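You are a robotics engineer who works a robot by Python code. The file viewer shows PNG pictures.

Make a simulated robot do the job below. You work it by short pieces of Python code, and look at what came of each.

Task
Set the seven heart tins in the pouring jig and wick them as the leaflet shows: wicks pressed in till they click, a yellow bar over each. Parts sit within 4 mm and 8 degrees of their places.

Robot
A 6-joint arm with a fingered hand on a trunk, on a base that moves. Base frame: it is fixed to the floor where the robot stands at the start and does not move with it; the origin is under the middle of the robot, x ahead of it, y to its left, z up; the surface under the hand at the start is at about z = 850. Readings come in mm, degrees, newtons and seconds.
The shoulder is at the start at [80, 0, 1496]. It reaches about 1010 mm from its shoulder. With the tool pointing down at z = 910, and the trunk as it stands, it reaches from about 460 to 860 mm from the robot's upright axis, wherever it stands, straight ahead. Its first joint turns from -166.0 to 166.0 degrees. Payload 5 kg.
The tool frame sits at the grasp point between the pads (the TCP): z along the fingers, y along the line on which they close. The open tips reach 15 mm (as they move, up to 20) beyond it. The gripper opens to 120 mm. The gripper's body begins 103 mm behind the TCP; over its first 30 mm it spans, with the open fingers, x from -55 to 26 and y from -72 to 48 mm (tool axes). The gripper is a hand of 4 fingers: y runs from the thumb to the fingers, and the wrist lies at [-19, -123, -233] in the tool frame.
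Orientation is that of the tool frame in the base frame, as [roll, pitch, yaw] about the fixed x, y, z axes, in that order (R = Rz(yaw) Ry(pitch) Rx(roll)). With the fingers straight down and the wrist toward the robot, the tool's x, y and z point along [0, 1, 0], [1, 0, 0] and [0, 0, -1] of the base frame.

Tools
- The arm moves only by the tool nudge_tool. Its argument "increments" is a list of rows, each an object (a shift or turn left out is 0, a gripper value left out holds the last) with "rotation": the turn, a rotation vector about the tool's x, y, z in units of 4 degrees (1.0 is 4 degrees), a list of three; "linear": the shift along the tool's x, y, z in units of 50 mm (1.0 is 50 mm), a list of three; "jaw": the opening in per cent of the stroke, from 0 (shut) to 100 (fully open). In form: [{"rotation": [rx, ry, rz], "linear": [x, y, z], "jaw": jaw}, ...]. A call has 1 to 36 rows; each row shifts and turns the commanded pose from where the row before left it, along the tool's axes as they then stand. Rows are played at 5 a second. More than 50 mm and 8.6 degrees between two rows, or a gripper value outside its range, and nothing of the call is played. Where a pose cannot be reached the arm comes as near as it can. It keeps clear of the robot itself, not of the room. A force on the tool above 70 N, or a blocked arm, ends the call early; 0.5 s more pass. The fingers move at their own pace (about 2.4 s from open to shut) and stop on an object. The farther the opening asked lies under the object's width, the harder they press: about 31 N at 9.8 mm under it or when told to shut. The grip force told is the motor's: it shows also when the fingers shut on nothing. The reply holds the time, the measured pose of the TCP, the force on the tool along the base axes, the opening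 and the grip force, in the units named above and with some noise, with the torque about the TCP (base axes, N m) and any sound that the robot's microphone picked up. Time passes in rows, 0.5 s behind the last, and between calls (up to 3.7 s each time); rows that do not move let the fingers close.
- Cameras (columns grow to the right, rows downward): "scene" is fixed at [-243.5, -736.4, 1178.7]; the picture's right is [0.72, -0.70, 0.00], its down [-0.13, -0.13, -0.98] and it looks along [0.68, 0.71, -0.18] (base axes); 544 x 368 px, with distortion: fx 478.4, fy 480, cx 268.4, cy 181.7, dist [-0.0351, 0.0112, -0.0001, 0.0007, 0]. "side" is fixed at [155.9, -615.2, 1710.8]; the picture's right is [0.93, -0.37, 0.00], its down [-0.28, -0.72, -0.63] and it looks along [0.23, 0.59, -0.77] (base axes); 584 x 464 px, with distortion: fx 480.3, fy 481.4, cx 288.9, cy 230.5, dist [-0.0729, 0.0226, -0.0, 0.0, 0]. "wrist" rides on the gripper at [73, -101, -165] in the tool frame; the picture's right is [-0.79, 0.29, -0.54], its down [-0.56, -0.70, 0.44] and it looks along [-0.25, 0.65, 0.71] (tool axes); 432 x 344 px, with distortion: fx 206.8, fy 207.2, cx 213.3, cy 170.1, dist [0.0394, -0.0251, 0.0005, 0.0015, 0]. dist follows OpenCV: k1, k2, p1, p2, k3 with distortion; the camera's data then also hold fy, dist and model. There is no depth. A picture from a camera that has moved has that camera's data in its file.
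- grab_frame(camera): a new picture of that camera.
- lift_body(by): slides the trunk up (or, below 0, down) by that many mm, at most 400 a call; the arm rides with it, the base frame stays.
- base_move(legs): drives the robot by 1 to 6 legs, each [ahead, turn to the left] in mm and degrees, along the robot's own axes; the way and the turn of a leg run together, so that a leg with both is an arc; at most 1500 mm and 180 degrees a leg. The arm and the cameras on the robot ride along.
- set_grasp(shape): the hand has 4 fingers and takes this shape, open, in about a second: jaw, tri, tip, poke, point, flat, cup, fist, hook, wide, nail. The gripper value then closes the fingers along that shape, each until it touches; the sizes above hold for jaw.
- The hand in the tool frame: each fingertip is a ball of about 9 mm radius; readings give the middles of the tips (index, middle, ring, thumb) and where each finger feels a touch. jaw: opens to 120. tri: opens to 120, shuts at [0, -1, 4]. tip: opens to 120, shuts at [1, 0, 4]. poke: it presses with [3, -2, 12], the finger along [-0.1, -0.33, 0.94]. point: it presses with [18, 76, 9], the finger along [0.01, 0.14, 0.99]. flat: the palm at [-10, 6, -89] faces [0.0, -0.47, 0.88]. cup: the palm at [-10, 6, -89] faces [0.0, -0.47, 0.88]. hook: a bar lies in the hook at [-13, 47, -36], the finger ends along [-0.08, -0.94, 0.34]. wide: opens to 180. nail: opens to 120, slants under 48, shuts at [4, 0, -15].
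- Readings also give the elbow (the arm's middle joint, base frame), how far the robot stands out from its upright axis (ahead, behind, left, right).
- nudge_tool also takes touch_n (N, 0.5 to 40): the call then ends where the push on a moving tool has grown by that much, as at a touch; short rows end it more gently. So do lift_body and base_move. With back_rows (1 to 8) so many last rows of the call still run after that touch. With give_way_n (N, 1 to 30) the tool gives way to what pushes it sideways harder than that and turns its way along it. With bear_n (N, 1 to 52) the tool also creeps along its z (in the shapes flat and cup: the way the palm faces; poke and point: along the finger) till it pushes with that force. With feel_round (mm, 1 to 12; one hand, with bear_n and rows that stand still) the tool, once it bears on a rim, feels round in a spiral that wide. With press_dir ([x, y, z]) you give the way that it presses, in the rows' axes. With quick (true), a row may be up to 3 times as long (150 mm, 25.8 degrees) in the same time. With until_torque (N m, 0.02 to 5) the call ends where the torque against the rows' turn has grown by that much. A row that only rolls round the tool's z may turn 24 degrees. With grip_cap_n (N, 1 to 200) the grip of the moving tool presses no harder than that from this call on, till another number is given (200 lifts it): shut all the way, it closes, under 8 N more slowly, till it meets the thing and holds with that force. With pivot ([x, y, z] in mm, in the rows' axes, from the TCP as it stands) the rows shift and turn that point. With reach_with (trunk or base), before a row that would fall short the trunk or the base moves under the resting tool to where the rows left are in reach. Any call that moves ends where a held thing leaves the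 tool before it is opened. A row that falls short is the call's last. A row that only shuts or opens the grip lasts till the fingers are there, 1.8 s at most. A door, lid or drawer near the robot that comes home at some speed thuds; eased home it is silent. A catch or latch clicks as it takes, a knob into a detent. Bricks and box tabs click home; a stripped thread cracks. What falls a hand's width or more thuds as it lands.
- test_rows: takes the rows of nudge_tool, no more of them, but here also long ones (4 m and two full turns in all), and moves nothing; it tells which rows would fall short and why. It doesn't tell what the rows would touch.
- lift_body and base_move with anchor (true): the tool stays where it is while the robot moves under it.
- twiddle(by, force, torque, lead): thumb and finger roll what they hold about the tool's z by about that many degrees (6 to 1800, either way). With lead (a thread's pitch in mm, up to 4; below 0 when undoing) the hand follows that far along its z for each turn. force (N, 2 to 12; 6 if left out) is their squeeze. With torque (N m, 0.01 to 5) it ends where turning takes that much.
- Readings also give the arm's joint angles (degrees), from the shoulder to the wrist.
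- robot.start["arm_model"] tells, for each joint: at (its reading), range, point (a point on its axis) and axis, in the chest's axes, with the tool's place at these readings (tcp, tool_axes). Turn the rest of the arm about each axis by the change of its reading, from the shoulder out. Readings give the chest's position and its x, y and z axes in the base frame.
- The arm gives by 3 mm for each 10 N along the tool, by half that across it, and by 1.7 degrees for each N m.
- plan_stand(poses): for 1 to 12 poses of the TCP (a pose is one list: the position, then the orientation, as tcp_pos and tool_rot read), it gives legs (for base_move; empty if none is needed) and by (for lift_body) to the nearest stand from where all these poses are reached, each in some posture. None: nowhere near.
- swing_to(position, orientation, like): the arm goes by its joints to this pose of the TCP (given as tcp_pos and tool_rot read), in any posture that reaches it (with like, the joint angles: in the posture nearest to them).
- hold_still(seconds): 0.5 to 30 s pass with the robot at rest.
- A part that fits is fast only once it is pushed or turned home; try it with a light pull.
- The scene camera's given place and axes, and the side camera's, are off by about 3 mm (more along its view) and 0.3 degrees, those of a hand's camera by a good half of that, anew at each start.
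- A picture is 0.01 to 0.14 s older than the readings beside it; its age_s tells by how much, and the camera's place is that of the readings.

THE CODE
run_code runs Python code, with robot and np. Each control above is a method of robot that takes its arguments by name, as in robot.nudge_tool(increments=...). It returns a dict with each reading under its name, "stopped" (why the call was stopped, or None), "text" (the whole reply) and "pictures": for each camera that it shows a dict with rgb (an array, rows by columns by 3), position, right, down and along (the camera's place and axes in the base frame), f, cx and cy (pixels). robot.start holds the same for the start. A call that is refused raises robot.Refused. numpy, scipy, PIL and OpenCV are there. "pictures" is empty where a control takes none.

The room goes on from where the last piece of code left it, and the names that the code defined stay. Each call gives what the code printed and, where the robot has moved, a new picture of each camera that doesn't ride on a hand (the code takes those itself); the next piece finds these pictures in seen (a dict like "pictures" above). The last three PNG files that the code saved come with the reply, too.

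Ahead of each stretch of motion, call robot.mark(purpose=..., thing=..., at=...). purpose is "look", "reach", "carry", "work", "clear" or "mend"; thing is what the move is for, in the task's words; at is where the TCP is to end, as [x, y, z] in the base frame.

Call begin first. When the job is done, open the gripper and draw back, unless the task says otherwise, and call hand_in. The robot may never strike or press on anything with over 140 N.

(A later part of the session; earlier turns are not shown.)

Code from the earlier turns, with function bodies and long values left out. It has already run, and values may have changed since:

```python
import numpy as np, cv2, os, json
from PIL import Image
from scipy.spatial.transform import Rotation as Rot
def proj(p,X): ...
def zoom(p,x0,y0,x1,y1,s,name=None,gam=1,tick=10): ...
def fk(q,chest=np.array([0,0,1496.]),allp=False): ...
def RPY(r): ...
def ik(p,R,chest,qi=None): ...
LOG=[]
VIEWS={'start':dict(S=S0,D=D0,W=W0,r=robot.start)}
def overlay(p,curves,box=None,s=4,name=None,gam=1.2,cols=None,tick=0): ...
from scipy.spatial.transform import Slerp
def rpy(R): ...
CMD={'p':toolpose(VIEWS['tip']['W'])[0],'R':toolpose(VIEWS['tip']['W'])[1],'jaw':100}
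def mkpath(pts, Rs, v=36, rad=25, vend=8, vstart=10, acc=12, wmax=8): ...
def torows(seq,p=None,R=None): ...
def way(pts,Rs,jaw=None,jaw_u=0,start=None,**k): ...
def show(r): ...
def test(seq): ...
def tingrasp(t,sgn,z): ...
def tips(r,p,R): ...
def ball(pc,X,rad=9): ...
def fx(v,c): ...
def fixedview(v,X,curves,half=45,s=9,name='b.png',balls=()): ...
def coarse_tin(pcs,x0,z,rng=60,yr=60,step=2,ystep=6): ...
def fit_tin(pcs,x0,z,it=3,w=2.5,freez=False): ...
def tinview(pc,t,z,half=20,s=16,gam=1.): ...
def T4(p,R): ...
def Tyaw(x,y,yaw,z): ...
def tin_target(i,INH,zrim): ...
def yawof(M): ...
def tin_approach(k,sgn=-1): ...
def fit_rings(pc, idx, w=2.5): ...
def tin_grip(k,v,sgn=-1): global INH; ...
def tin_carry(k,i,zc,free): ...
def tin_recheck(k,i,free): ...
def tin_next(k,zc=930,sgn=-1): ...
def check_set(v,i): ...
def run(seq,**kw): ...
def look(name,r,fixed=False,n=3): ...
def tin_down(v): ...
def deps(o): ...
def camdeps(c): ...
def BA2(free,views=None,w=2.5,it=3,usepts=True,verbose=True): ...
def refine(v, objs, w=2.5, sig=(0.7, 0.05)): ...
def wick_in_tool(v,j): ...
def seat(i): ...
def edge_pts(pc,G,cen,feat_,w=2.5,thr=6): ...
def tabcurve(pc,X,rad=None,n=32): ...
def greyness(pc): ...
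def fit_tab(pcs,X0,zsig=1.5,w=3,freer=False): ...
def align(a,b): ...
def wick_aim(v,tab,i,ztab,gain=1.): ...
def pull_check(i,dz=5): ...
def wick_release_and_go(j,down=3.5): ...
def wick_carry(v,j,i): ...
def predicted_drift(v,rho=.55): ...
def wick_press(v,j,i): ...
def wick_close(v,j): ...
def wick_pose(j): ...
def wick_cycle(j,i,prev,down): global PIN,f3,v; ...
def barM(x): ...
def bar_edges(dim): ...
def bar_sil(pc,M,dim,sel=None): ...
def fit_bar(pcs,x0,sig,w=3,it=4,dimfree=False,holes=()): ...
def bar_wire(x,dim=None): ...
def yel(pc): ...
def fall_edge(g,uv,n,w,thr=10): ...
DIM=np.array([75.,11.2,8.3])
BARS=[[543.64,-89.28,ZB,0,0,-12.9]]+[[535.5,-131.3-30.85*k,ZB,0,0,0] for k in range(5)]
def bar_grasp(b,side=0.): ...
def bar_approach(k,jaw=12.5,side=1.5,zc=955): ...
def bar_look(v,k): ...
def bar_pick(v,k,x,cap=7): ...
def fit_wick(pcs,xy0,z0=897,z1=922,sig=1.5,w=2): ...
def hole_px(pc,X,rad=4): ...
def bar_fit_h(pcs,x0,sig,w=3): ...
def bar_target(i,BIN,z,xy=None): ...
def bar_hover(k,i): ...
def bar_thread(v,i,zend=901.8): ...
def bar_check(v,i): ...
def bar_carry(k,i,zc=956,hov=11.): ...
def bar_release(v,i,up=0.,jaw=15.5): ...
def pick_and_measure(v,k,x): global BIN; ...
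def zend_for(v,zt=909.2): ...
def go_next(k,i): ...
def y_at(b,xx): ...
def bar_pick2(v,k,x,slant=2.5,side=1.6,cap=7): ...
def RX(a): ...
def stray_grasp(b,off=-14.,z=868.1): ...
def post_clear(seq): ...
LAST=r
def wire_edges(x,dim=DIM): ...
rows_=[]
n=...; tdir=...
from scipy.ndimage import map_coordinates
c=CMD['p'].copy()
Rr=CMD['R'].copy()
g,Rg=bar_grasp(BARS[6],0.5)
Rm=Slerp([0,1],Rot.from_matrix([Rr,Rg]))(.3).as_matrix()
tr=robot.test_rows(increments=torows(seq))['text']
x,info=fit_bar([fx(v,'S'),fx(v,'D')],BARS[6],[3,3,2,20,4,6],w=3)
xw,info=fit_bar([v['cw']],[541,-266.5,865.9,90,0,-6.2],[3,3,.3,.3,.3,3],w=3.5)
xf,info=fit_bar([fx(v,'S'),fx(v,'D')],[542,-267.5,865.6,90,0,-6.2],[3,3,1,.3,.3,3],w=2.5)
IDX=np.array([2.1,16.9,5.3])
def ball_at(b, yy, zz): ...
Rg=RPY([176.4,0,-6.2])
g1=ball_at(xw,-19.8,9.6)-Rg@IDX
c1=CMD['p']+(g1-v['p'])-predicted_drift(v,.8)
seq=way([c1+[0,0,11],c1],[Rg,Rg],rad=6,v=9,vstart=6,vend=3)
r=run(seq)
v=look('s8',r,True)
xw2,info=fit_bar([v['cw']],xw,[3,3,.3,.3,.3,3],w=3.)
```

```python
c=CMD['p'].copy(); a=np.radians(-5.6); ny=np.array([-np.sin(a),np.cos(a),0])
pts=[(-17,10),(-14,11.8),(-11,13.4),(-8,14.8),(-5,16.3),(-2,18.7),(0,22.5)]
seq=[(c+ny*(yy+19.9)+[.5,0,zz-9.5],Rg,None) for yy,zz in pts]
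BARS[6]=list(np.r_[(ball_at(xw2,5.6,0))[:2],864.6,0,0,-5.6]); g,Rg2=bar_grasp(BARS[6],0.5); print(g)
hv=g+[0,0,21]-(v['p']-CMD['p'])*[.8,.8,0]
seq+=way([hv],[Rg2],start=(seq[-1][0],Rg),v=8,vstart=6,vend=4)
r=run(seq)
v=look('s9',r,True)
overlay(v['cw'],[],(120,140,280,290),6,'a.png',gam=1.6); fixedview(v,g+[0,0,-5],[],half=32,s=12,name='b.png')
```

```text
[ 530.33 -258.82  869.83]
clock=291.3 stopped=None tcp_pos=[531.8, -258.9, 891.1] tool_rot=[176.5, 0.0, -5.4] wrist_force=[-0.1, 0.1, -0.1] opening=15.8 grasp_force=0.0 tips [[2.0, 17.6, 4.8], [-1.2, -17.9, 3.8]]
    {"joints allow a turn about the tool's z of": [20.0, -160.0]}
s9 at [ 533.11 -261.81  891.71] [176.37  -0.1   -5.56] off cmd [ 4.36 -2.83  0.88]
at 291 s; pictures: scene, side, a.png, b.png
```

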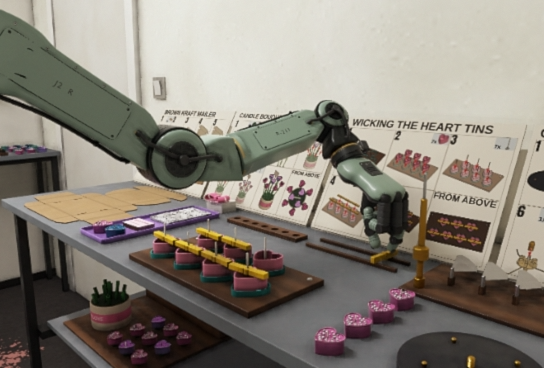

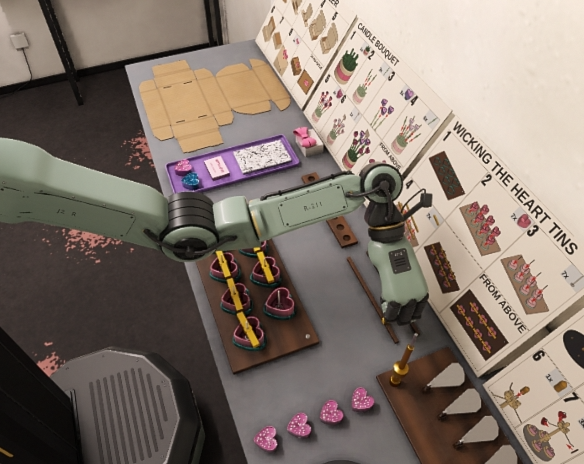

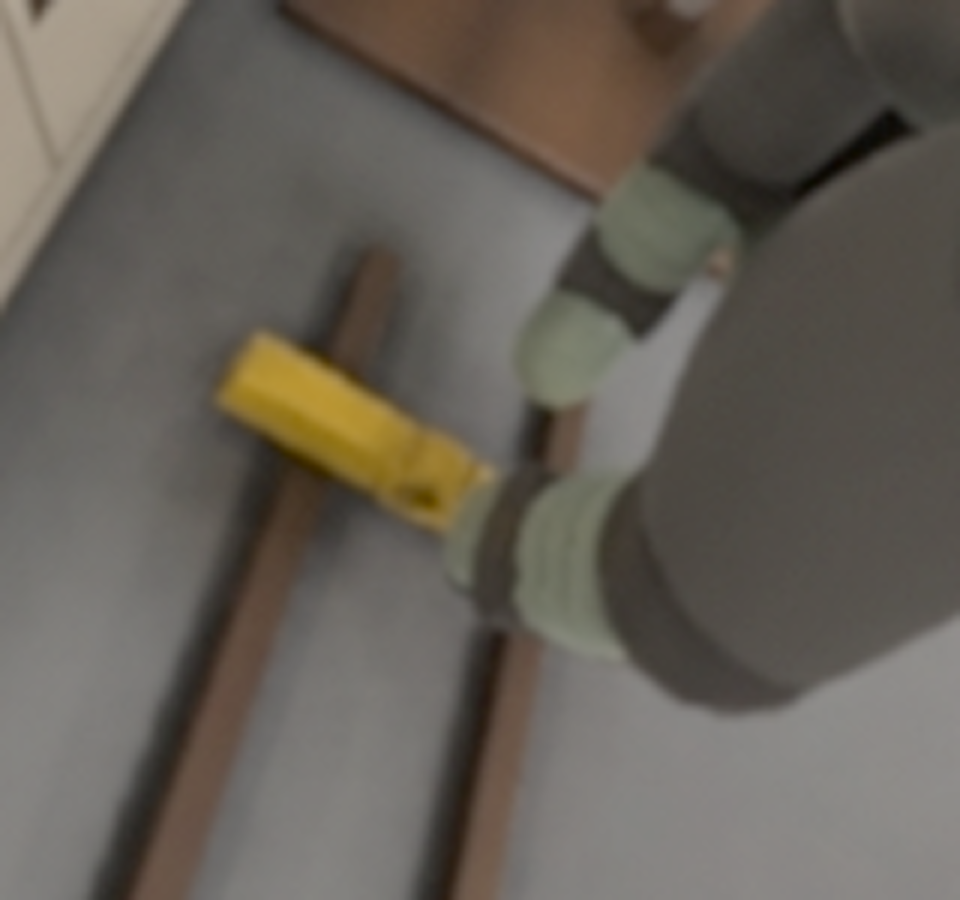

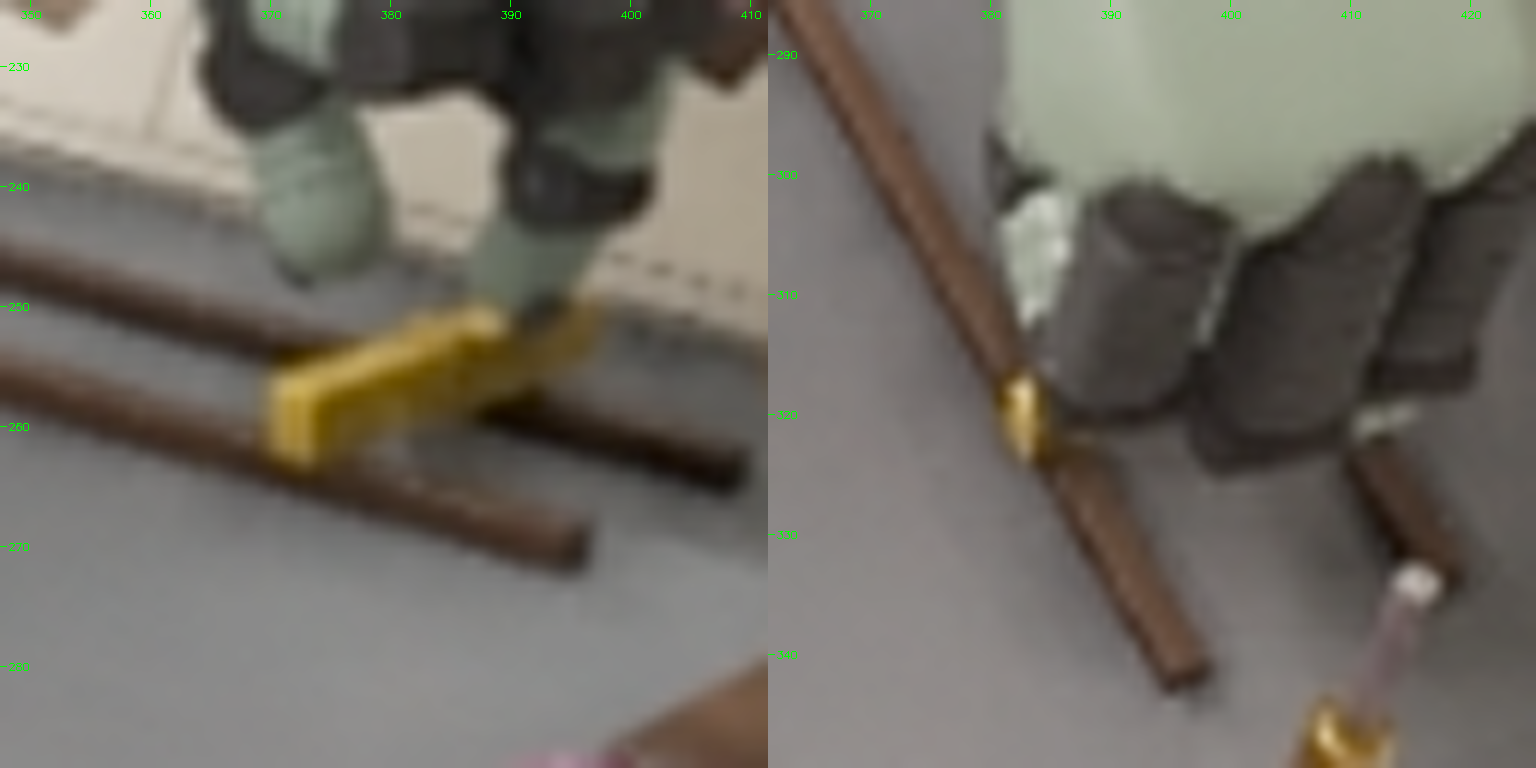

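```python
xw,info=fit_bar([v['cw']],[541,-258,865.9,90,0,-5.6],[3,4,.3,.3,.3,3],w=4); print('wrist',xw,info)
xf,info=fit_bar([fx(v,'S'),fx(v,'D')],[542,-257.5,865.9,90,0,-5.6],[3,3,1,.3,.3,3],w=2.5); print('fixed',xf,info)
seen_=set()
for r_ in LOG:
    if isinstance(r_,dict) and r_.get('shape')=='tip' and r_['opening']>22:
        k=str(r_['fingertips'])
        if k not in seen_: seen_.add(k); print(r_['clock'],r_['opening'],r_['grasp_force'],r_['fingertips'])
ch=np.array(LAST['chest position']); print(ch)
for dz in (0,60):
  for tilt in (0,30,50,56):
    R_=Rot.from_rotvec(-np.radians(tilt)*np.array([np.cos(np.radians(-5.6)),np.sin(np.radians(-5.6)),0])).as_matrix()@RPY([179,0,84.4])
    q,e=ik(np.array([541,-256,870.]),R_,ch+[0,0,dz],[20,30,0,80,0,-70,0]); ps=fk(q,ch+[0,0,dz],True)[2]
    zs=[np.interp(xx,[ps[3][0],ps[5][0]],[ps[3][2],ps[5][2]]).round() for xx in (245,322)]
    print(dz,tilt,rpy(R_).round(0),q.round(0),round(e,2),'elbow',ps[3].round(0),'wrist',ps[5].round(0),'over wicks',zs)
```

```text
wrist [ 541.58 -260.51  865.92   90.02    0.02   -4.97] [(31, 0.13)]
fixed [ 541.11 -257.7   866.21   90.     -0.01   -4.27] [(38, 0.14), (12, 0.18)]
11.5 67.0 0.0 [[0.1, 42.2, 5.0], [-11.7, -3.4, -56.0], [-32.4, -8.3, -64.5], [0.5, -44.2, 3.8]]
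15.3 45.3 13.8 [[0.0, 31.5, 5.4], [-11.2, -3.4, -64.2], [-33.3, -7.9, -71.4], [0.1, -34.2, 3.3]]
17.5 45.8 8.6 [[0.0, 31.5, 5.4], [-11.3, -2.6, -68.5], [-32.5, -5.1, -78.5], [0.5, -34.8, 3.8]]
25.1 64.9 0.1 [[-0.9, 41.2, 4.1], [-11.2, -4.5, -56.0], [-33.6, -9.4, -65.3], [-0.2, -43.5, 3.9]]
27.6 47.8 8.2 [[0.1, 31.4, 5.3], [-10.6, -3.4, -62.0], [-33.1, -7.6, -71.0], [0.1, -35.1, 3.0]]
30.0 47.1 8.3 [[0.1, 31.4, 5.3], [-11.2, -3.5, -68.4], [-33.2, -5.1, -78.3], [0.1, -34.8, 4.2]]
31.6 47.3 8.4 [[0.1, 31.4, 5.3], [-11.2, -3.5, -68.4], [-33.2, -5.1, -78.3], [0.6, -36.7, 3.2]]
33.6 45.6 7.9 [[-0.5, 32.0, 4.9], [-11.2, -3.5, -68.4], [-33.2, -5.1, -78.3], [0.9, -34.4, 4.4]]
35.1 65.0 0.1 [[0.0, 41.7, 5.0], [-10.7, -4.3, -55.7], [-33.3, -8.2, -66.1], [-0.2, -43.0, 3.8]]
40.0 47.7 7.5 [[-0.1, 31.9, 4.9], [-11.3, -3.6, -61.3], [-33.3, -7.6, -69.9], [0.2, -35.7, 2.7]]
42.4 47.7 7.4 [[-0.1, 31.9, 4.9], [-10.5, -3.1, -69.9], [-33.5, -5.6, -77.4], [0.2, -35.7, 2.7]]
44.8 48.1 7.9 [[0.3, 30.4, 3.8], [-10.5, -3.1, -69.9], [-33.5, -5.6, -77.4], [0.2, -35.7, 2.7]]
46.4 64.5 0.1 [[-0.8, 40.8, 4.5], [-11.1, -3.9, -56.1], [-32.8, -8.4, -66.3], [-0.3, -42.5, 3.7]]
51.2 46.7 8.1 [[-0.7, 32.0, 4.8], [-11.1, -4.2, -62.4], [-33.0, -8.3, -71.4], [0.6, -36.1, 3.4]]
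53.3 47.4 8.7 [[0.6, 31.8, 5.3], [-10.6, -2.4, -69.5], [-32.3, -4.8, -78.1], [0.6, -36.1, 3.4]]
55.4 47.4 7.4 [[-0.1, 32.4, 5.4], [-10.6, -2.4, -69.5], [-32.3, -4.8, -78.1], [0.6, -36.1, 3.4]]
57.0 65.1 0.0 [[-0.3, 41.4, 4.7], [-11.2, -3.5, -55.3], [-33.3, -7.7, -66.0], [-0.2, -43.6, 4.0]]
59.0 65.2 0.0 [[-0.3, 41.4, 4.7], [-11.2, -3.5, -55.3], [-33.2, -8.4, -65.0], [-0.2, -43.6, 4.0]]
61.3 47.0 7.9 [[0.1, 31.8, 5.3], [-11.4, -4.1, -61.7], [-32.7, -8.0, -70.7], [-0.6, -34.6, 4.2]]
63.7 45.5 7.6 [[0.1, 31.8, 5.3], [-11.2, -3.2, -68.5], [-32.4, -4.6, -78.2], [-0.1, -34.1, 4.2]]
65.3 46.7 8.0 [[0.5, 31.1, 4.6], [-11.2, -3.2, -68.5], [-32.4, -4.6, -78.2], [-0.7, -35.2, 3.1]]
67.0 46.9 8.4 [[-0.2, 32.1, 4.1], [-11.2, -3.2, -68.5], [-32.4, -4.6, -78.2], [-1.4, -34.1, 3.0]]
68.5 64.1 0.0 [[0.2, 41.1, 4.8], [-11.3, -4.9, -57.3], [-32.9, -8.4, -65.7], [-0.1, -42.6, 3.5]]
71.1 64.2 0.0 [[0.2, 41.1, 4.8], [-11.9, -4.7, -55.2], [-32.4, -9.0, -66.1], [-0.1, -42.6, 3.5]]
73.6 45.8 8.0 [[-0.2, 32.3, 5.5], [-11.2, -5.0, -62.0], [-32.6, -8.0, -70.8], [0.2, -35.1, 2.9]]
76.0 45.0 7.9 [[-0.2, 32.3, 5.5], [-11.2, -3.4, -68.6], [-32.6, -5.3, -78.7], [0.2, -35.1, 2.9]]
78.5 45.3 7.9 [[0.7, 31.6, 5.1], [-11.2, -3.4, -68.6], [-32.6, -5.3, -78.7], [0.2, -35.1, 2.9]]
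80.1 66.4 0.1 [[-0.4, 42.3, 5.4], [-11.9, -3.9, -55.7], [-33.4, -7.9, -65.6], [-1.1, -42.2, 3.8]]
82.7 65.7 0.1 [[-0.3, 41.6, 5.4], [-11.7, -4.8, -54.9], [-33.4, -7.9, -65.6], [-1.1, -42.2, 3.8]]
85.2 48.0 8.3 [[0.0, 31.1, 4.9], [-12.5, -4.2, -62.9], [-33.6, -8.4, -70.6], [0.6, -34.4, 3.0]]
87.6 46.7 7.9 [[0.0, 31.1, 4.9], [-11.6, -2.6, -69.2], [-32.2, -4.8, -77.8], [-1.2, -35.5, 3.9]]
89.8 46.7 8.7 [[0.0, 31.1, 4.9], [-11.6, -2.6, -69.2], [-32.2, -4.8, -77.8], [-1.0, -35.5, 3.4]]
91.1 63.6 0.1 [[0.5, 41.1, 4.9], [-12.8, -5.1, -58.0], [-32.4, -7.9, -67.7], [0.6, -42.0, 3.7]]
94.0 23.6 0.1 [[0.5, 21.0, 5.0], [-10.7, -4.6, -55.2], [-32.8, -7.9, -65.9], [0.2, -22.6, 4.1]]
147.7 22.7 0.0 [[1.2, 20.1, 4.9], [-11.9, -4.9, -56.6], [-33.1, -8.3, -65.6], [-0.1, -20.8, 4.1]]
174.5 23.7 0.0 [[1.0, 20.1, 5.2], [-12.1, -5.0, -55.9], [-32.9, -8.3, -65.7], [0.2, -21.1, 2.8]]
177.7 23.8 0.0 [[1.0, 20.1, 5.2], [-11.5, -3.9, -55.5], [-32.9, -8.3, -65.7], [0.2, -21.1, 2.8]]
[-212.7   -1.3 1316.2]
0 0 [179.   0.  84.] [ 26.  37.   0.  75.  13. -75. -19.] 0.0 elbow [ 115. -120. 1013.] wrist [ 413. -263. 1101.] over wicks [np.float64(1051.0), np.float64(1074.0)]
0 30 [179.  30.  84.] [ 15.  31.   0.  80. -18. -68. -20.] 0.0 elbow [105. -63. 989.] wrist [ 424. -146. 1080.] over wicks [np.float64(1029.0), np.float64(1051.0)]
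0 50 [179.  50.  84.] [  8.  29.   0.  77. -41. -61. -15.] 0.0 elbow [ 96. -33. 979.] wrist [ 431.  -80. 1033.] over wicks [np.float64(1003.0), np.float64(1016.0)]
0 56 [179.  56.  84.] [  6.  29.   0.  74. -49. -59. -13.] 0.0 elbow [ 94. -26. 977.] wrist [ 432.  -64. 1015.] over wicks [np.float64(994.0), np.float64(1003.0)]
60 0 [179.   0.  84.] [ 26.  35.   0.  68.  13. -67. -21.] 0.0 elbow [ 106. -116. 1065.] wrist [ 413. -263. 1101.] over wicks [np.float64(1081.0), np.float64(1090.0)]
60 30 [179.  30.  84.] [ 15.  30.   0.  73. -20. -60. -16.] 0.0 elbow [  95.  -60. 1042.] wrist [ 424. -146. 1080.] over wicks [np.float64(1059.0), np.float64(1068.0)]
60 50 [179.  50.  84.] [  8.  28.   0.  68. -45. -54.  -8.] 0.0 elbow [  92.  -33. 1036.] wrist [ 431.  -80. 1033.] over wicks [np.float64(1035.0), np.float64(1034.0)]
60 56 [179.  56.  84.] [  6.  28.   0.  65. -54. -53.  -4.] 0.0 elbow [  93.  -26. 1036.] wrist [ 432.  -64. 1015.] over wicks [np.float64(1027.0), np.float64(1022.0)]
at 291 s; pictures: none, as the robot has not moved
```

```python
ps=fk(np.array(LAST['joint angles']),ch,True)[2]; print(ps.round())
pc=fx(v,'S'); cs=[ball(pc,ps[3]+(ps[5]-ps[3])*t,45) for t in (0,.25,.45,.68,1)]
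overlay(pc,cs,(110,70,430,270),5,'a.png')
```

```text
[[-133.   -1. 1421.]
 [-133.   -1. 1316.]
 [ -43.  -18. 1235.]
 [ 192.  -60. 1074.]
 [ 305.  -81. 1063.]
 [ 525. -121. 1118.]
 [ 521. -166. 1065.]]
at 291 s; pictures: a.png
```

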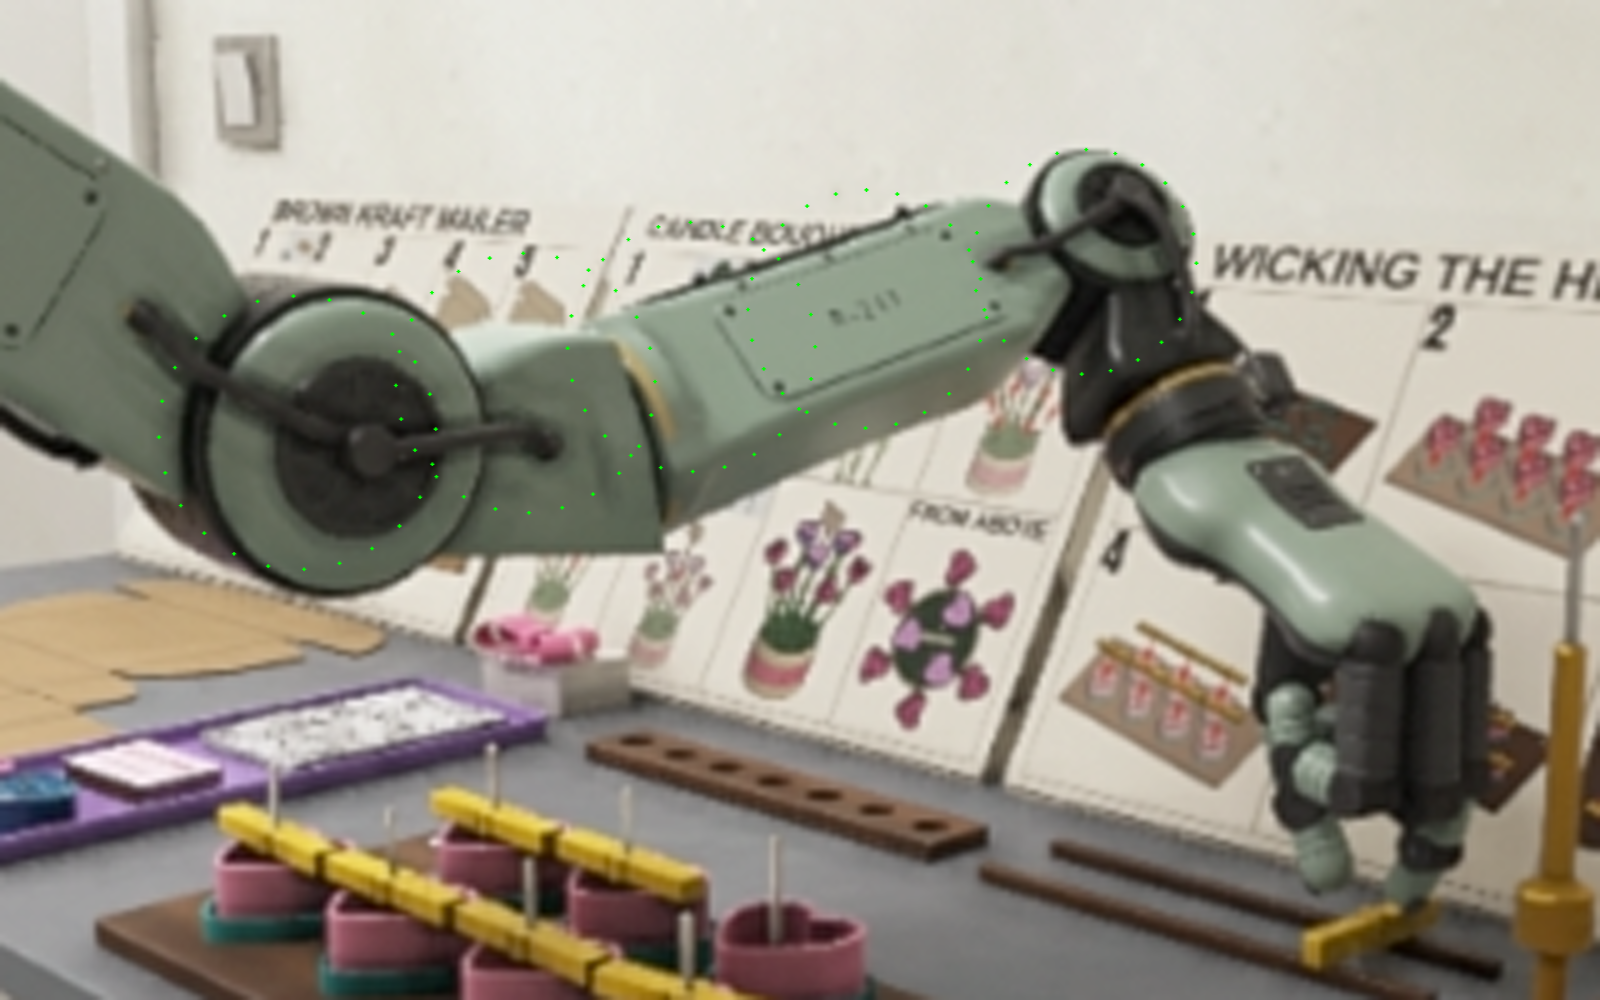

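```python
XB=np.array([541.0,-258.0,865.9,90,0,-4.9]); EP=np.array([0,-1.3,4.3])
Re=RPY([179.1,0,90+XB[5]]); ge=XB[:3]-Re@EP; print(ge)
robot.mark(purpose='mend',thing='yellow bar',at=[float(a) for a in ge])
r=robot.lift_body(by=70,anchor=True); print(r['stopped'],r['tcp_pos'],r['tool_rot'],r['chest position'],r['elbow']); assert r['stopped'] is None
LAST=r; print('cmd',CMD['p'])
CMD['p']=np.array(r['tcp_pos'])-[1.5,0,.3]; CMD['R']=RPY(r['tool_rot'])
Rm=Slerp([0,1],Rot.from_matrix([CMD['R'],Re]))([.12,.88]).as_matrix()
seq=way([CMD['p']+[1,0,12],ge+[-1,0,33],ge+[-1,0,20]],[Rm[0],Rm[1],Re],rad=[8,8],jaw=72,jaw_u=.9,vend=5)
print(len(seq),post_clear(seq)); tr=robot.test_rows(increments=torows(seq))['text']; print(tr); assert tr.startswith('every')
r=run(seq); assert r['stopped'] is None
v=look('e0',r,True)
xw,info=fit_bar([v['cw']],XB,[3,4,.3,.3,.3,3],w=4); print('wrist',xw,info)
print('bar in tool',(np.linalg.inv(T4(v['p'],v['R']))@barM(xw))[:3,3],tips(r,v['p'],v['R']))
overlay(v['cw'],[bar_wire(xw)],(120,130,290,310),5,'a.png',gam=1.6); fixedview(v,XB[:3]+[0,0,10],[],half=45,s=9,name='b.png')
```

```text
[ 542.23 -258.11  870.22]
None [531.5, -259.1, 891.3] [176.5, 0.1, -5.4] [-213.2, -0.2, 1383.8] [191.9, -59.5, 1137.2]
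cmd [ 528.75 -258.98  890.83]
15 [39. 35. 34. 40. 49. 59. 67. 72. 75. 75. 73. 69. 65. 62. 61.]
every row is in reach
fingertips at the last pose, as now bent (base frame): [[560.0, -258.0, 886.0], [537.0, -269.0, 947.0], [531.0, -290.0, 957.0], [525.0, -257.0, 887.0]]
clock=296.2 stopped=None tcp_pos=[543.5, -258.4, 892.1] tool_rot=[179.0, -0.1, 85.0] wrist_force=[-0.4, -0.5, 0.4] opening=88.5 grasp_force=0.0 tips [[-0.1, 52.3, 5.1], [0.3, -53.0, 3.7]]
    {"joints allow a turn about the tool's z of": [100.0, -50.0]}
e0 at [ 541.25 -259.17  892.48] [179.02  -0.07  84.9 ] off cmd [ 0.02 -1.06  2.26]
wrist [ 541.21 -259.47  865.93   90.02   -0.02   -4.24] [(59, 0.11)]
bar in tool [-0.34 -0.46 26.55] [array([ 593.41, -263.92,  888.28]), array([ 488.55, -254.16,  887.88])]
at 296 s; pictures: scene, side, a.png, b.png
```

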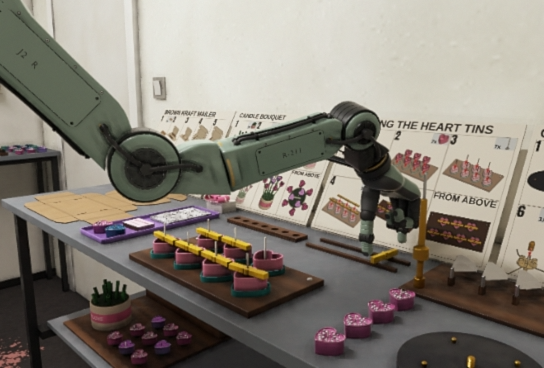

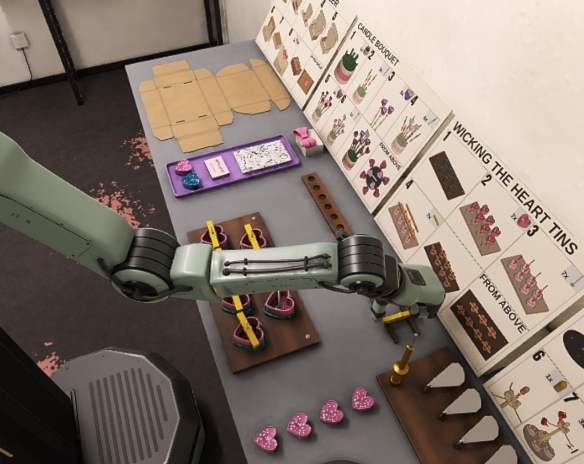

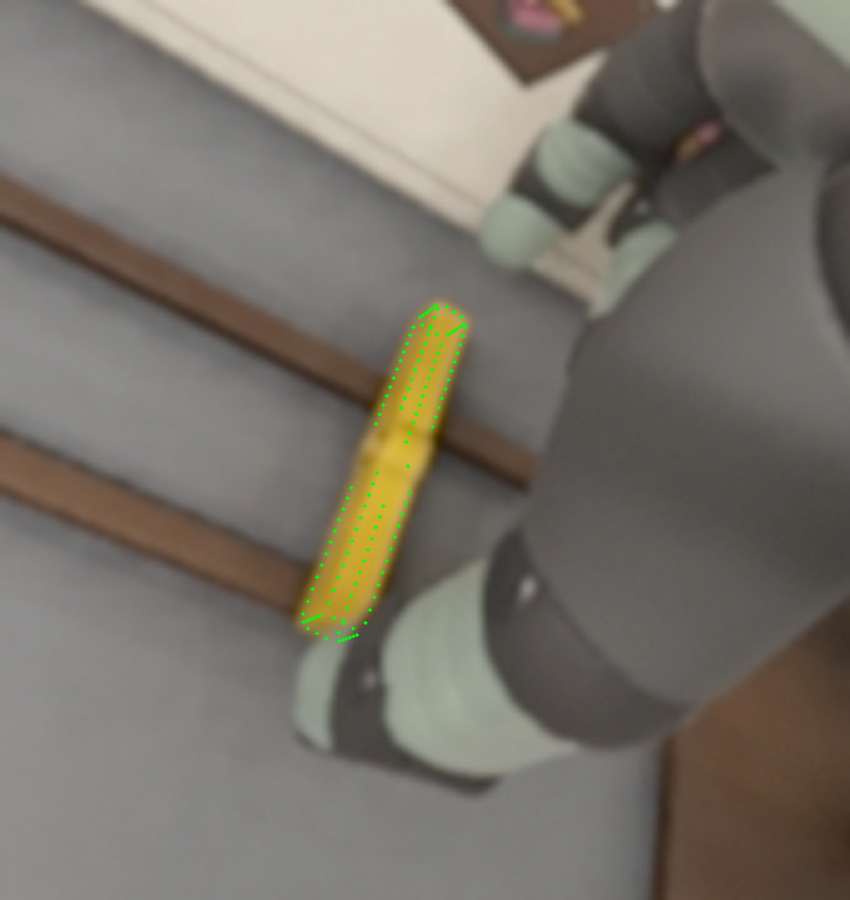

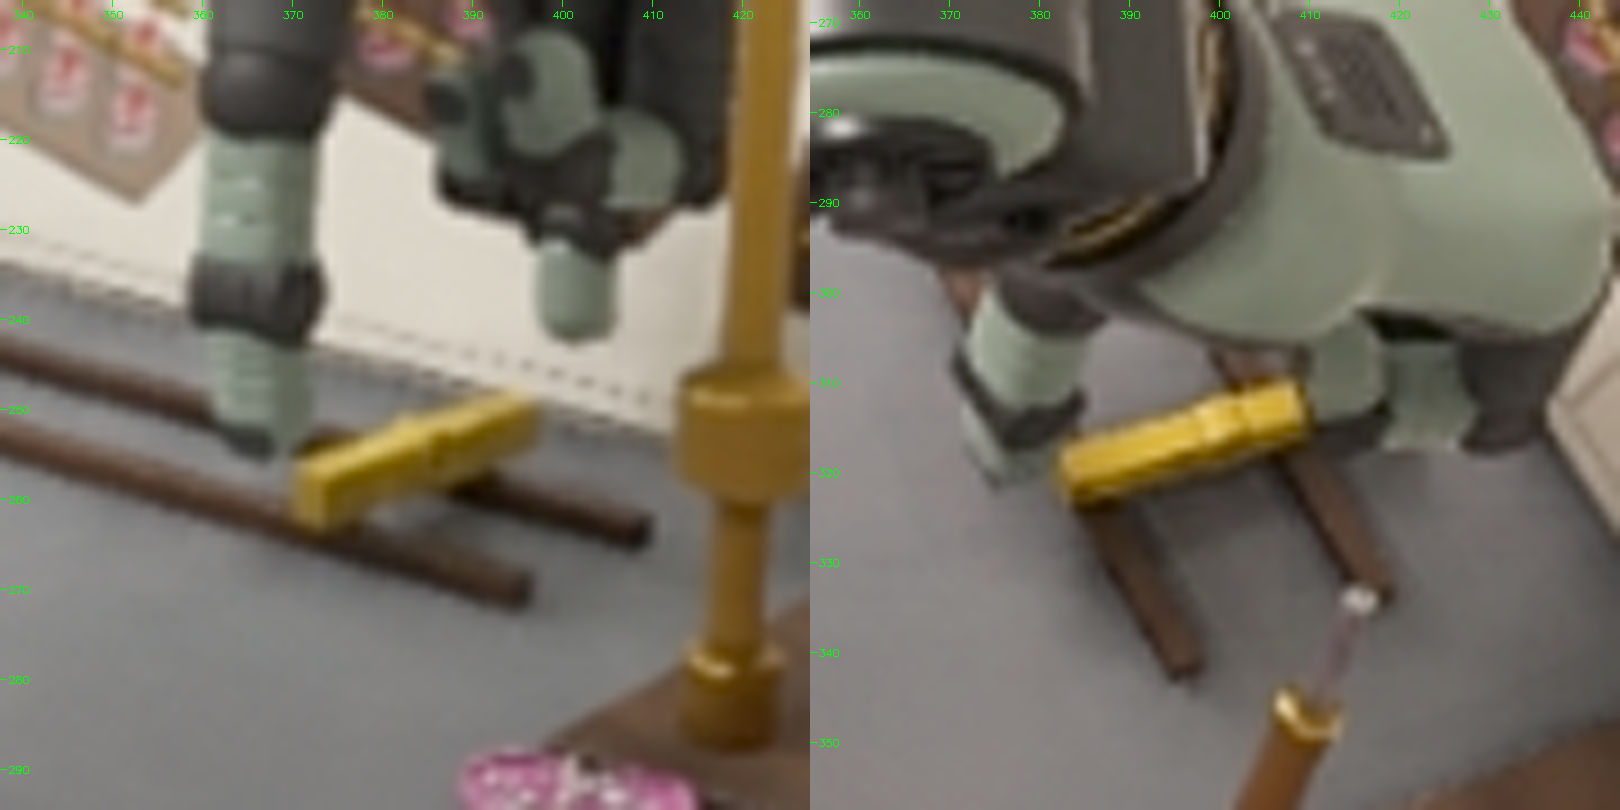

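```python
Re=RPY([179.1,0,90+xw[5]-.1]); g1=xw[:3]+[0,0,.3]-Re@[0,-.7,4.3]
c1=CMD['p']+(g1-v['p'])+[0,0,.6]; print(c1-CMD['p'])
r=run(way([c1],[Re],v=9,vstart=6,vend=3)); assert r['stopped'] is None
v=look('e1',r,True)
xw,info=fit_bar([v['cw']],xw,[3,4,.3,.3,.3,3],w=3); print('wrist',xw,info)
print('bar in tool',(np.linalg.inv(T4(v['p'],v['R']))@barM(xw))[:3,3],tips(r,v['p'],v['R']))
ax=np.linspace(-60,60,25)[:,None]*barM(xw)[:3,0]+xw[:3]
xf,info=fit_bar([fx(v,'S'),fx(v,'D')],XB,[3,3,1,.3,.3,3],w=2.5); print('fixed',xf,info)
axf=np.linspace(-60,60,25)[:,None]*barM(xf)[:3,0]+xf[:3]
overlay(v['cw'],[ax],(120,130,290,310),5,'a.png',gam=1.6); fixedview(v,XB[:3]+[0,0,10],[axf],half=36,s=11,name='b.png')
```

```text
[  0.59  -0.35 -21.34]
clock=297.3 stopped=None tcp_pos=[542.9, -257.0, 869.0] tool_rot=[179.4, 0.2, 85.3] wrist_force=[0.4, 0.4, 0.5] opening=88.5 grasp_force=0.0 tips [[-0.1, 52.3, 5.1], [0.3, -53.0, 3.7]]
    {"joints allow a turn about the tool's z of": [90.0, -40.0]}
e1 at [ 543.13 -258.19  869.56] [179.39   0.26  85.4 ] off cmd [1.31 0.27 0.68]
wrist [ 542.25 -258.56  865.92   90.04    0.03   -4.35] [(57, 0.1)]
bar in tool [-0.42 -0.89  3.63] [array([ 595.31, -262.51,  865.02]), array([ 490.37, -253.66,  865.29])]
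fixed [ 545.2  -257.14  865.77   90.      0.22   -2.61] [(46, 0.2), (22, 0.15)]
at 297 s; pictures: scene, side, a.png, b.png
```

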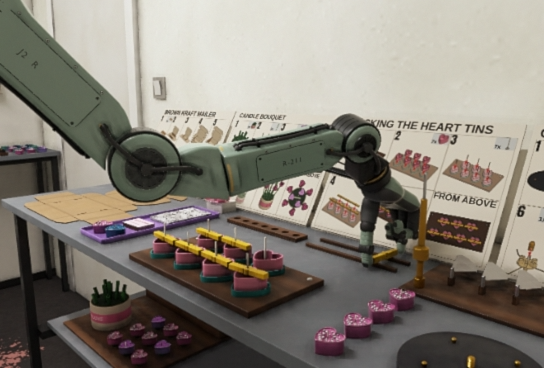

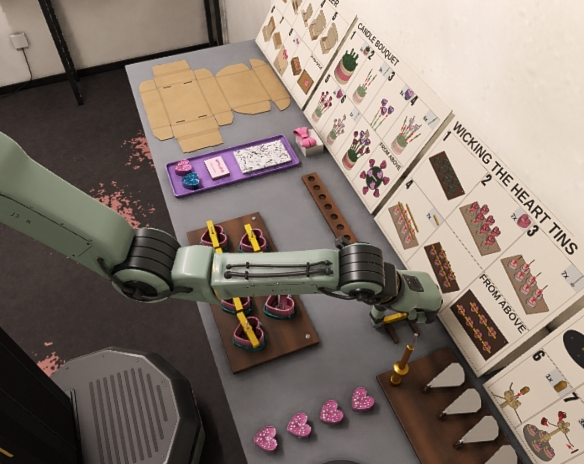

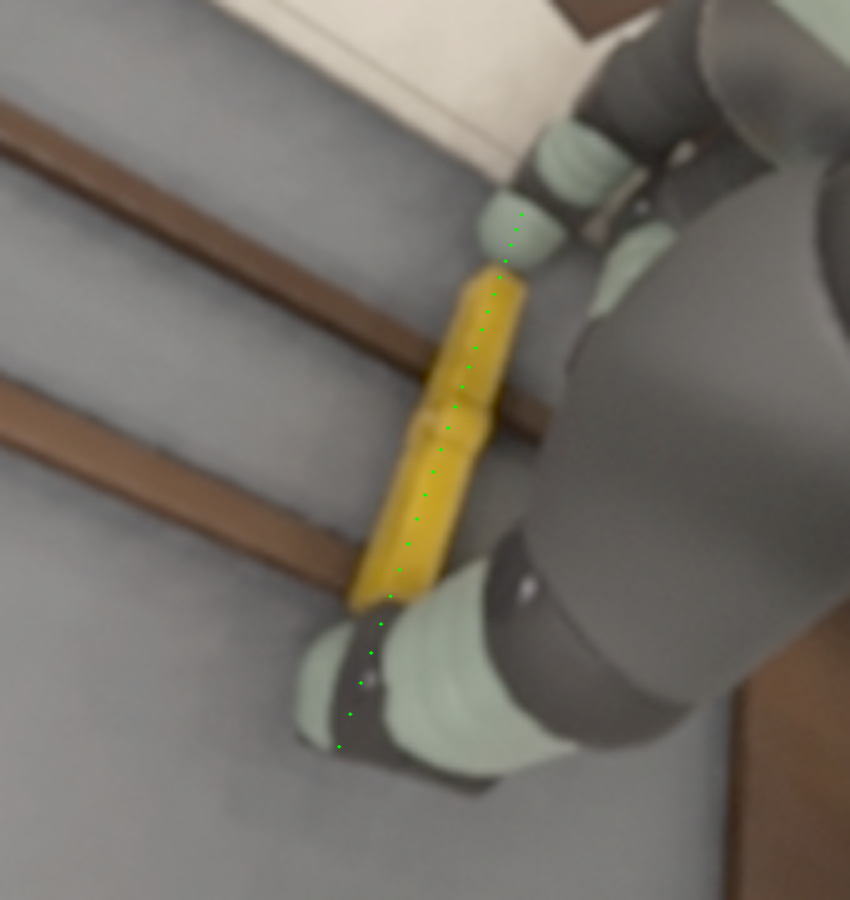

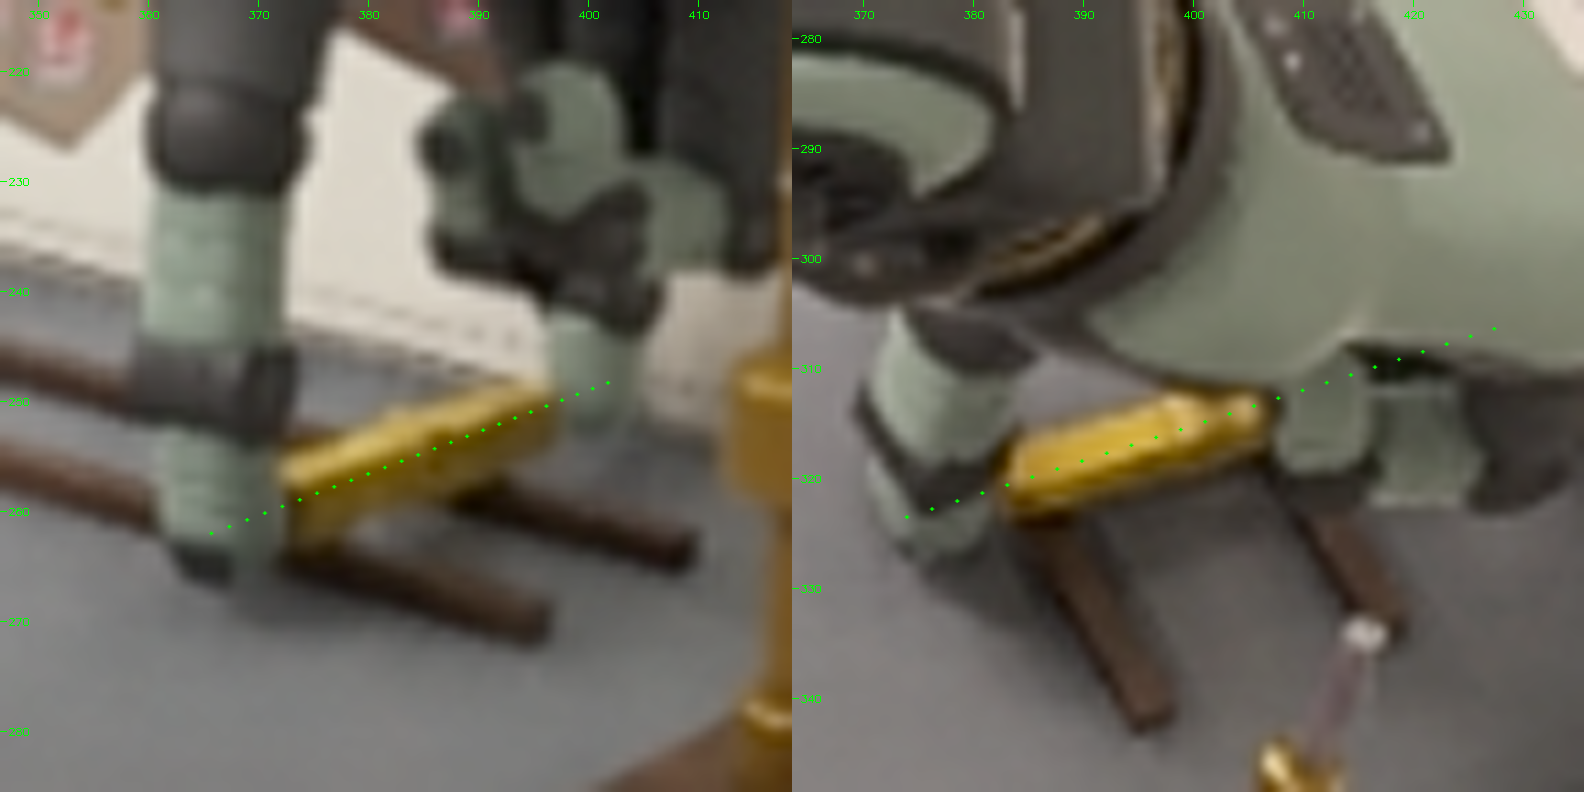

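```python
r=run([(CMD['p'],CMD['R'],0)],grip_cap_n=7)
v=look('e2',r,True)
xw,info=fit_bar([v['cw']],xw,[3,4,.3,3,.3,3],w=3); print('wrist',xw,info)
EIN=np.linalg.inv(T4(v['p'],v['R']))@barM(xw); print('bar in tool',EIN[:3,3])
t=r.get('touch'); assert t and t[0] is not None and t[3] is not None and 68<r['opening']<78 and abs(EIN[0,3])<2.2
axd=barM(xw)[:3,0]*[1,1,0]; axd/=np.linalg.norm(axd); cen=CMD['p']+CMD['R']@EIN[:3,3]
seq=[]
for th,up in [(0,1.5),(3,3.5),(9,4.5),(16.5,5),(24,5),(31.5,5),(39,5),(46,4.7),(51.5,4),(55,3),(56,2.2)]:
    Q=Rot.from_rotvec(-np.radians(th)*axd).as_matrix(); seq.append((cen+[-1.5*th/56,0,up]+Q@(CMD['p']-cen),Q@CMD['R'],None))
tr=robot.test_rows(increments=torows(seq))['text']; print(tr); assert tr.startswith('every')
robot.mark(purpose='work',thing='yellow bar',at=[float(a) for a in seq[-1][0]])
r=run(seq); assert r['stopped'] is None; print(r['elbow'])
v=look('e3',r,True)
M=T4(v['p'],v['R'])@EIN; x0=np.r_[M[:3,3],rpy(M[:3,:3])]
x,info=fit_bar([v['cw'],fx(v,'S'),fx(v,'D')],x0,[2,2,2,10,2,3],w=2.5); print('pred',x0,'\nfit',x,info)
overlay(v['cw'],[],(120,130,290,310),5,'a.png',gam=1.6); fixedview(v,XB[:3]+[0,0,10],[],half=36,s=11,name='b.png')
```

```text
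clock=298.8 stopped=None tcp_pos=[543.2, -257.4, 869.2] tool_rot=[179.4, 0.3, 85.3] wrist_force=[-1.1, 0.3, 0.6] opening=72.9 grasp_force=7.1 tips [[-0.2, 45.6, 5.7], [-0.3, -45.1, 3.7]]
    {'mean force': [0.09, -0.15, -0.17], 'touch': [[0.5, 37.8, 5.2], None, None, [0.0, -37.4, 4.4]], "joints allow a turn about the tool's z of": [90.0, -40.0]}
e2 at [ 543.51 -258.6   869.71] [179.36   0.27  85.4 ] off cmd [ 1.69 -0.14  0.83]
wrist [ 545.54 -259.18  865.95   91.33    0.02   -4.59] [(55, 0.08)]
bar in tool [-0.4   2.03  3.78]
every row is in reach
fingertips at the last pose, as now bent (base frame): [[587.0, -263.0, 867.0], [540.0, -211.0, 913.0], [536.0, -215.0, 937.0], [497.0, -256.0, 867.0]]
clock=301.4 stopped=None tcp_pos=[542.6, -256.5, 868.7] tool_rot=[179.5, 56.3, 85.8] wrist_force=[0.3, -0.3, 0.4] opening=71.6 grasp_force=7.1 tips [[-0.2, 45.6, 5.7], [-0.4, -44.4, 2.8]]
    {'touch': [[-0.3, 38.7, 5.4], None, None, [0.0, -37.2, 2.7]], "joints allow a turn about the tool's z of": [50.0, -80.0]}
[90.6, -24.2, 1045.2]
e3 at [ 541.93 -257.66  868.29] [179.44  56.33  85.6 ] off cmd [ 1.38 -2.13 -0.82]
pred [ 543.73 -261.16  866.53   35.27    0.06   -4.47] 
fit [ 545.04 -260.99  867.15   33.16    1.08   -4.47] [(20, 0.14), (32, 0.21), (62, 0.1)]
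at 301 s; pictures: scene, side, a.png, b.png
```

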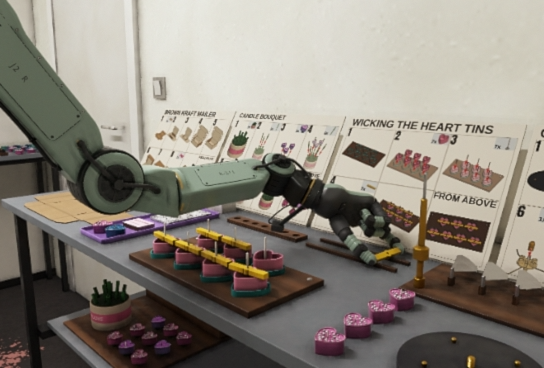

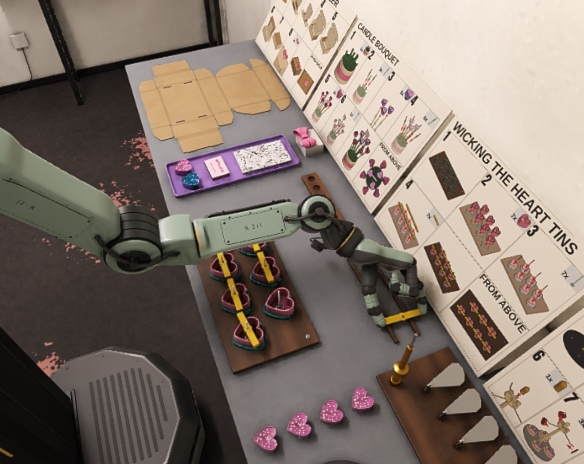

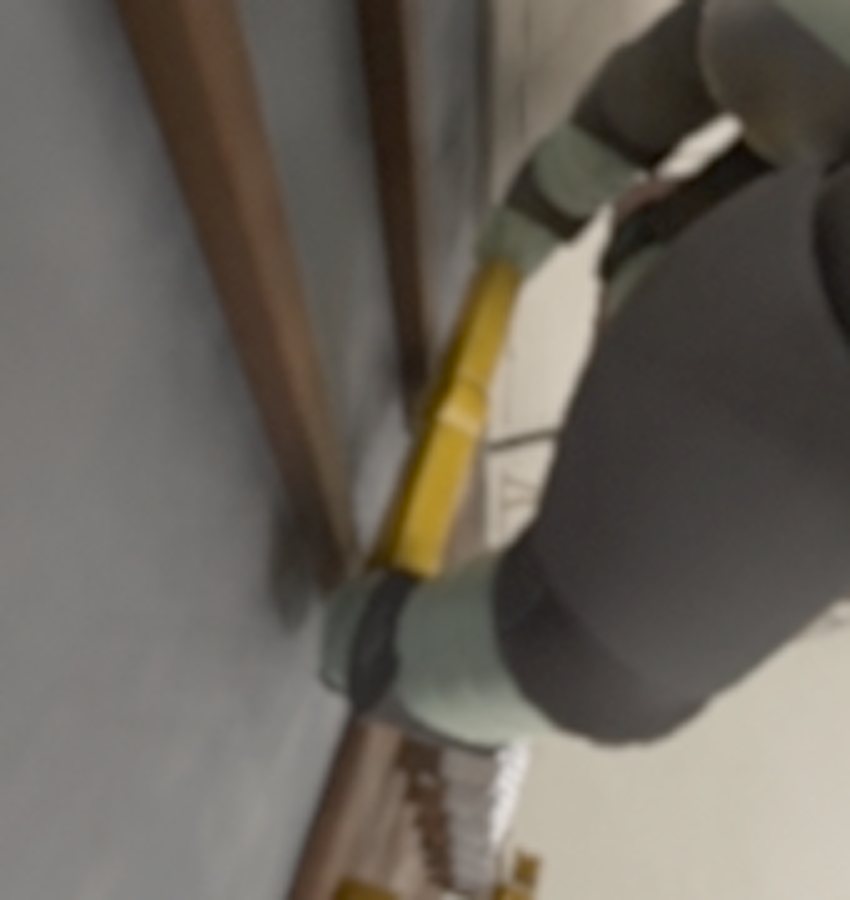

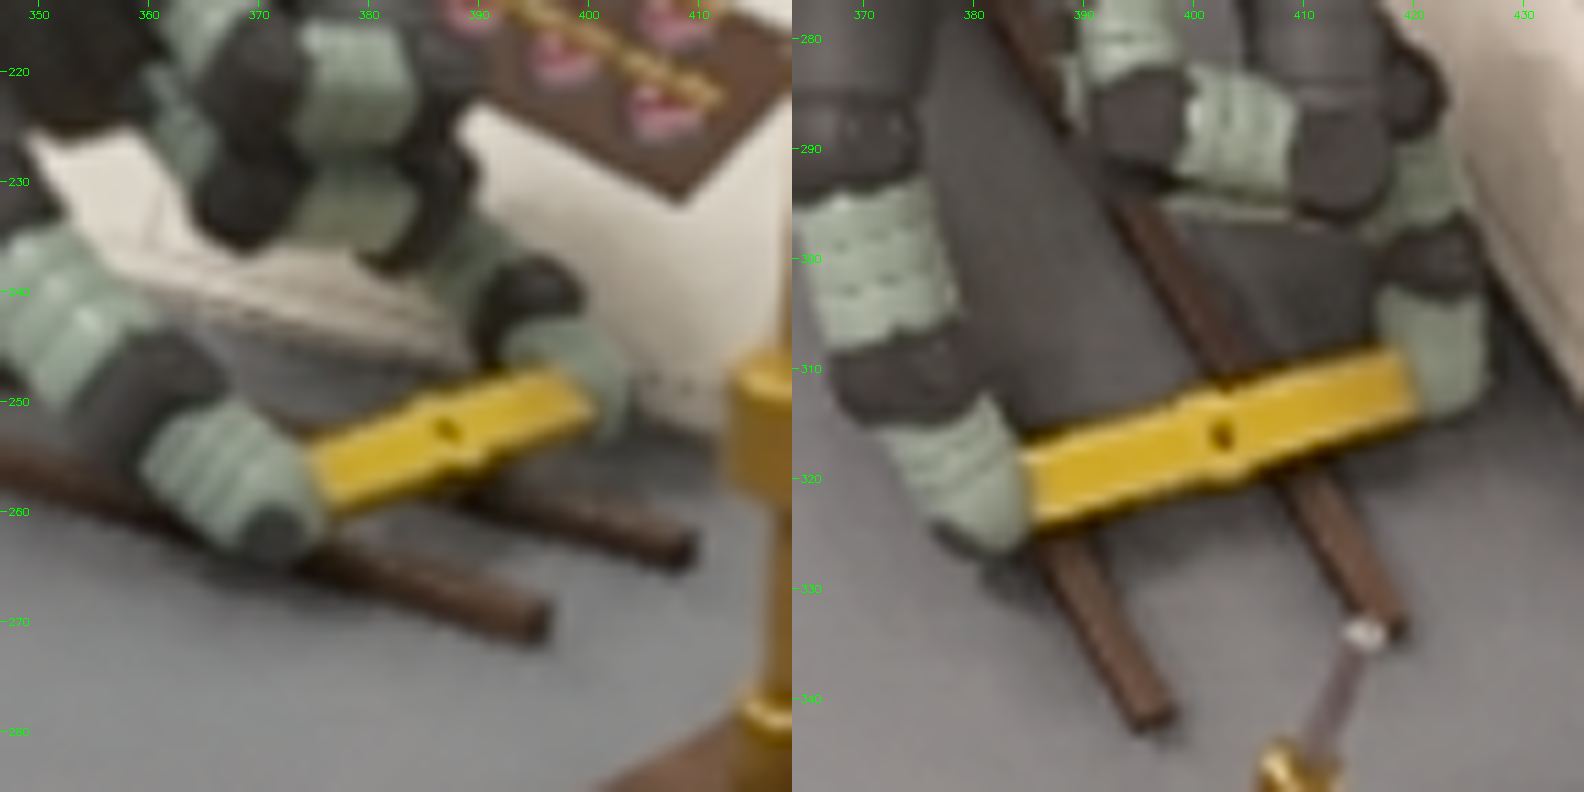

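```python
robot.mark(purpose='clear',thing='yellow bar',at=[float(a) for a in CMD['p']+[0,0,30]])
r=run([(CMD['p'],CMD['R'],70)])
v=look('e4',r,True)
x,info=fit_bar([fx(v,'S'),fx(v,'D')],[545,-259,864.5,0,0,-4.5],[3,3,2,10,2,3],w=2.5); print('fit',x,info)
overlay(v['cw'],[],(120,130,290,310),5,'a.png',gam=1.6); fixedview(v,XB[:3]+[0,0,10],[],half=36,s=11,name='b.png')
```

```text
clock=302.9 stopped=None tcp_pos=[542.3, -256.7, 868.9] tool_rot=[179.5, 56.3, 85.8] wrist_force=[-0.7, 0.6, -0.2] opening=84.8 grasp_force=0.0 tips [[-0.1, 51.3, 5.2], [0.0, -52.1, 3.0]]
    {'mean force': [-0.14, 0.0, -0.32], "joints allow a turn about the tool's z of": [50.0, -80.0]}
e4 at [ 541.64 -257.82  868.49] [179.44  56.27  85.6 ] off cmd [ 1.08 -2.29 -0.61]
fit [ 545.66 -256.68  864.79   -6.13    1.05   -4.75] [(37, 0.12), (50, 0.14)]
at 303 s; pictures: scene, side, a.png, b.png
```

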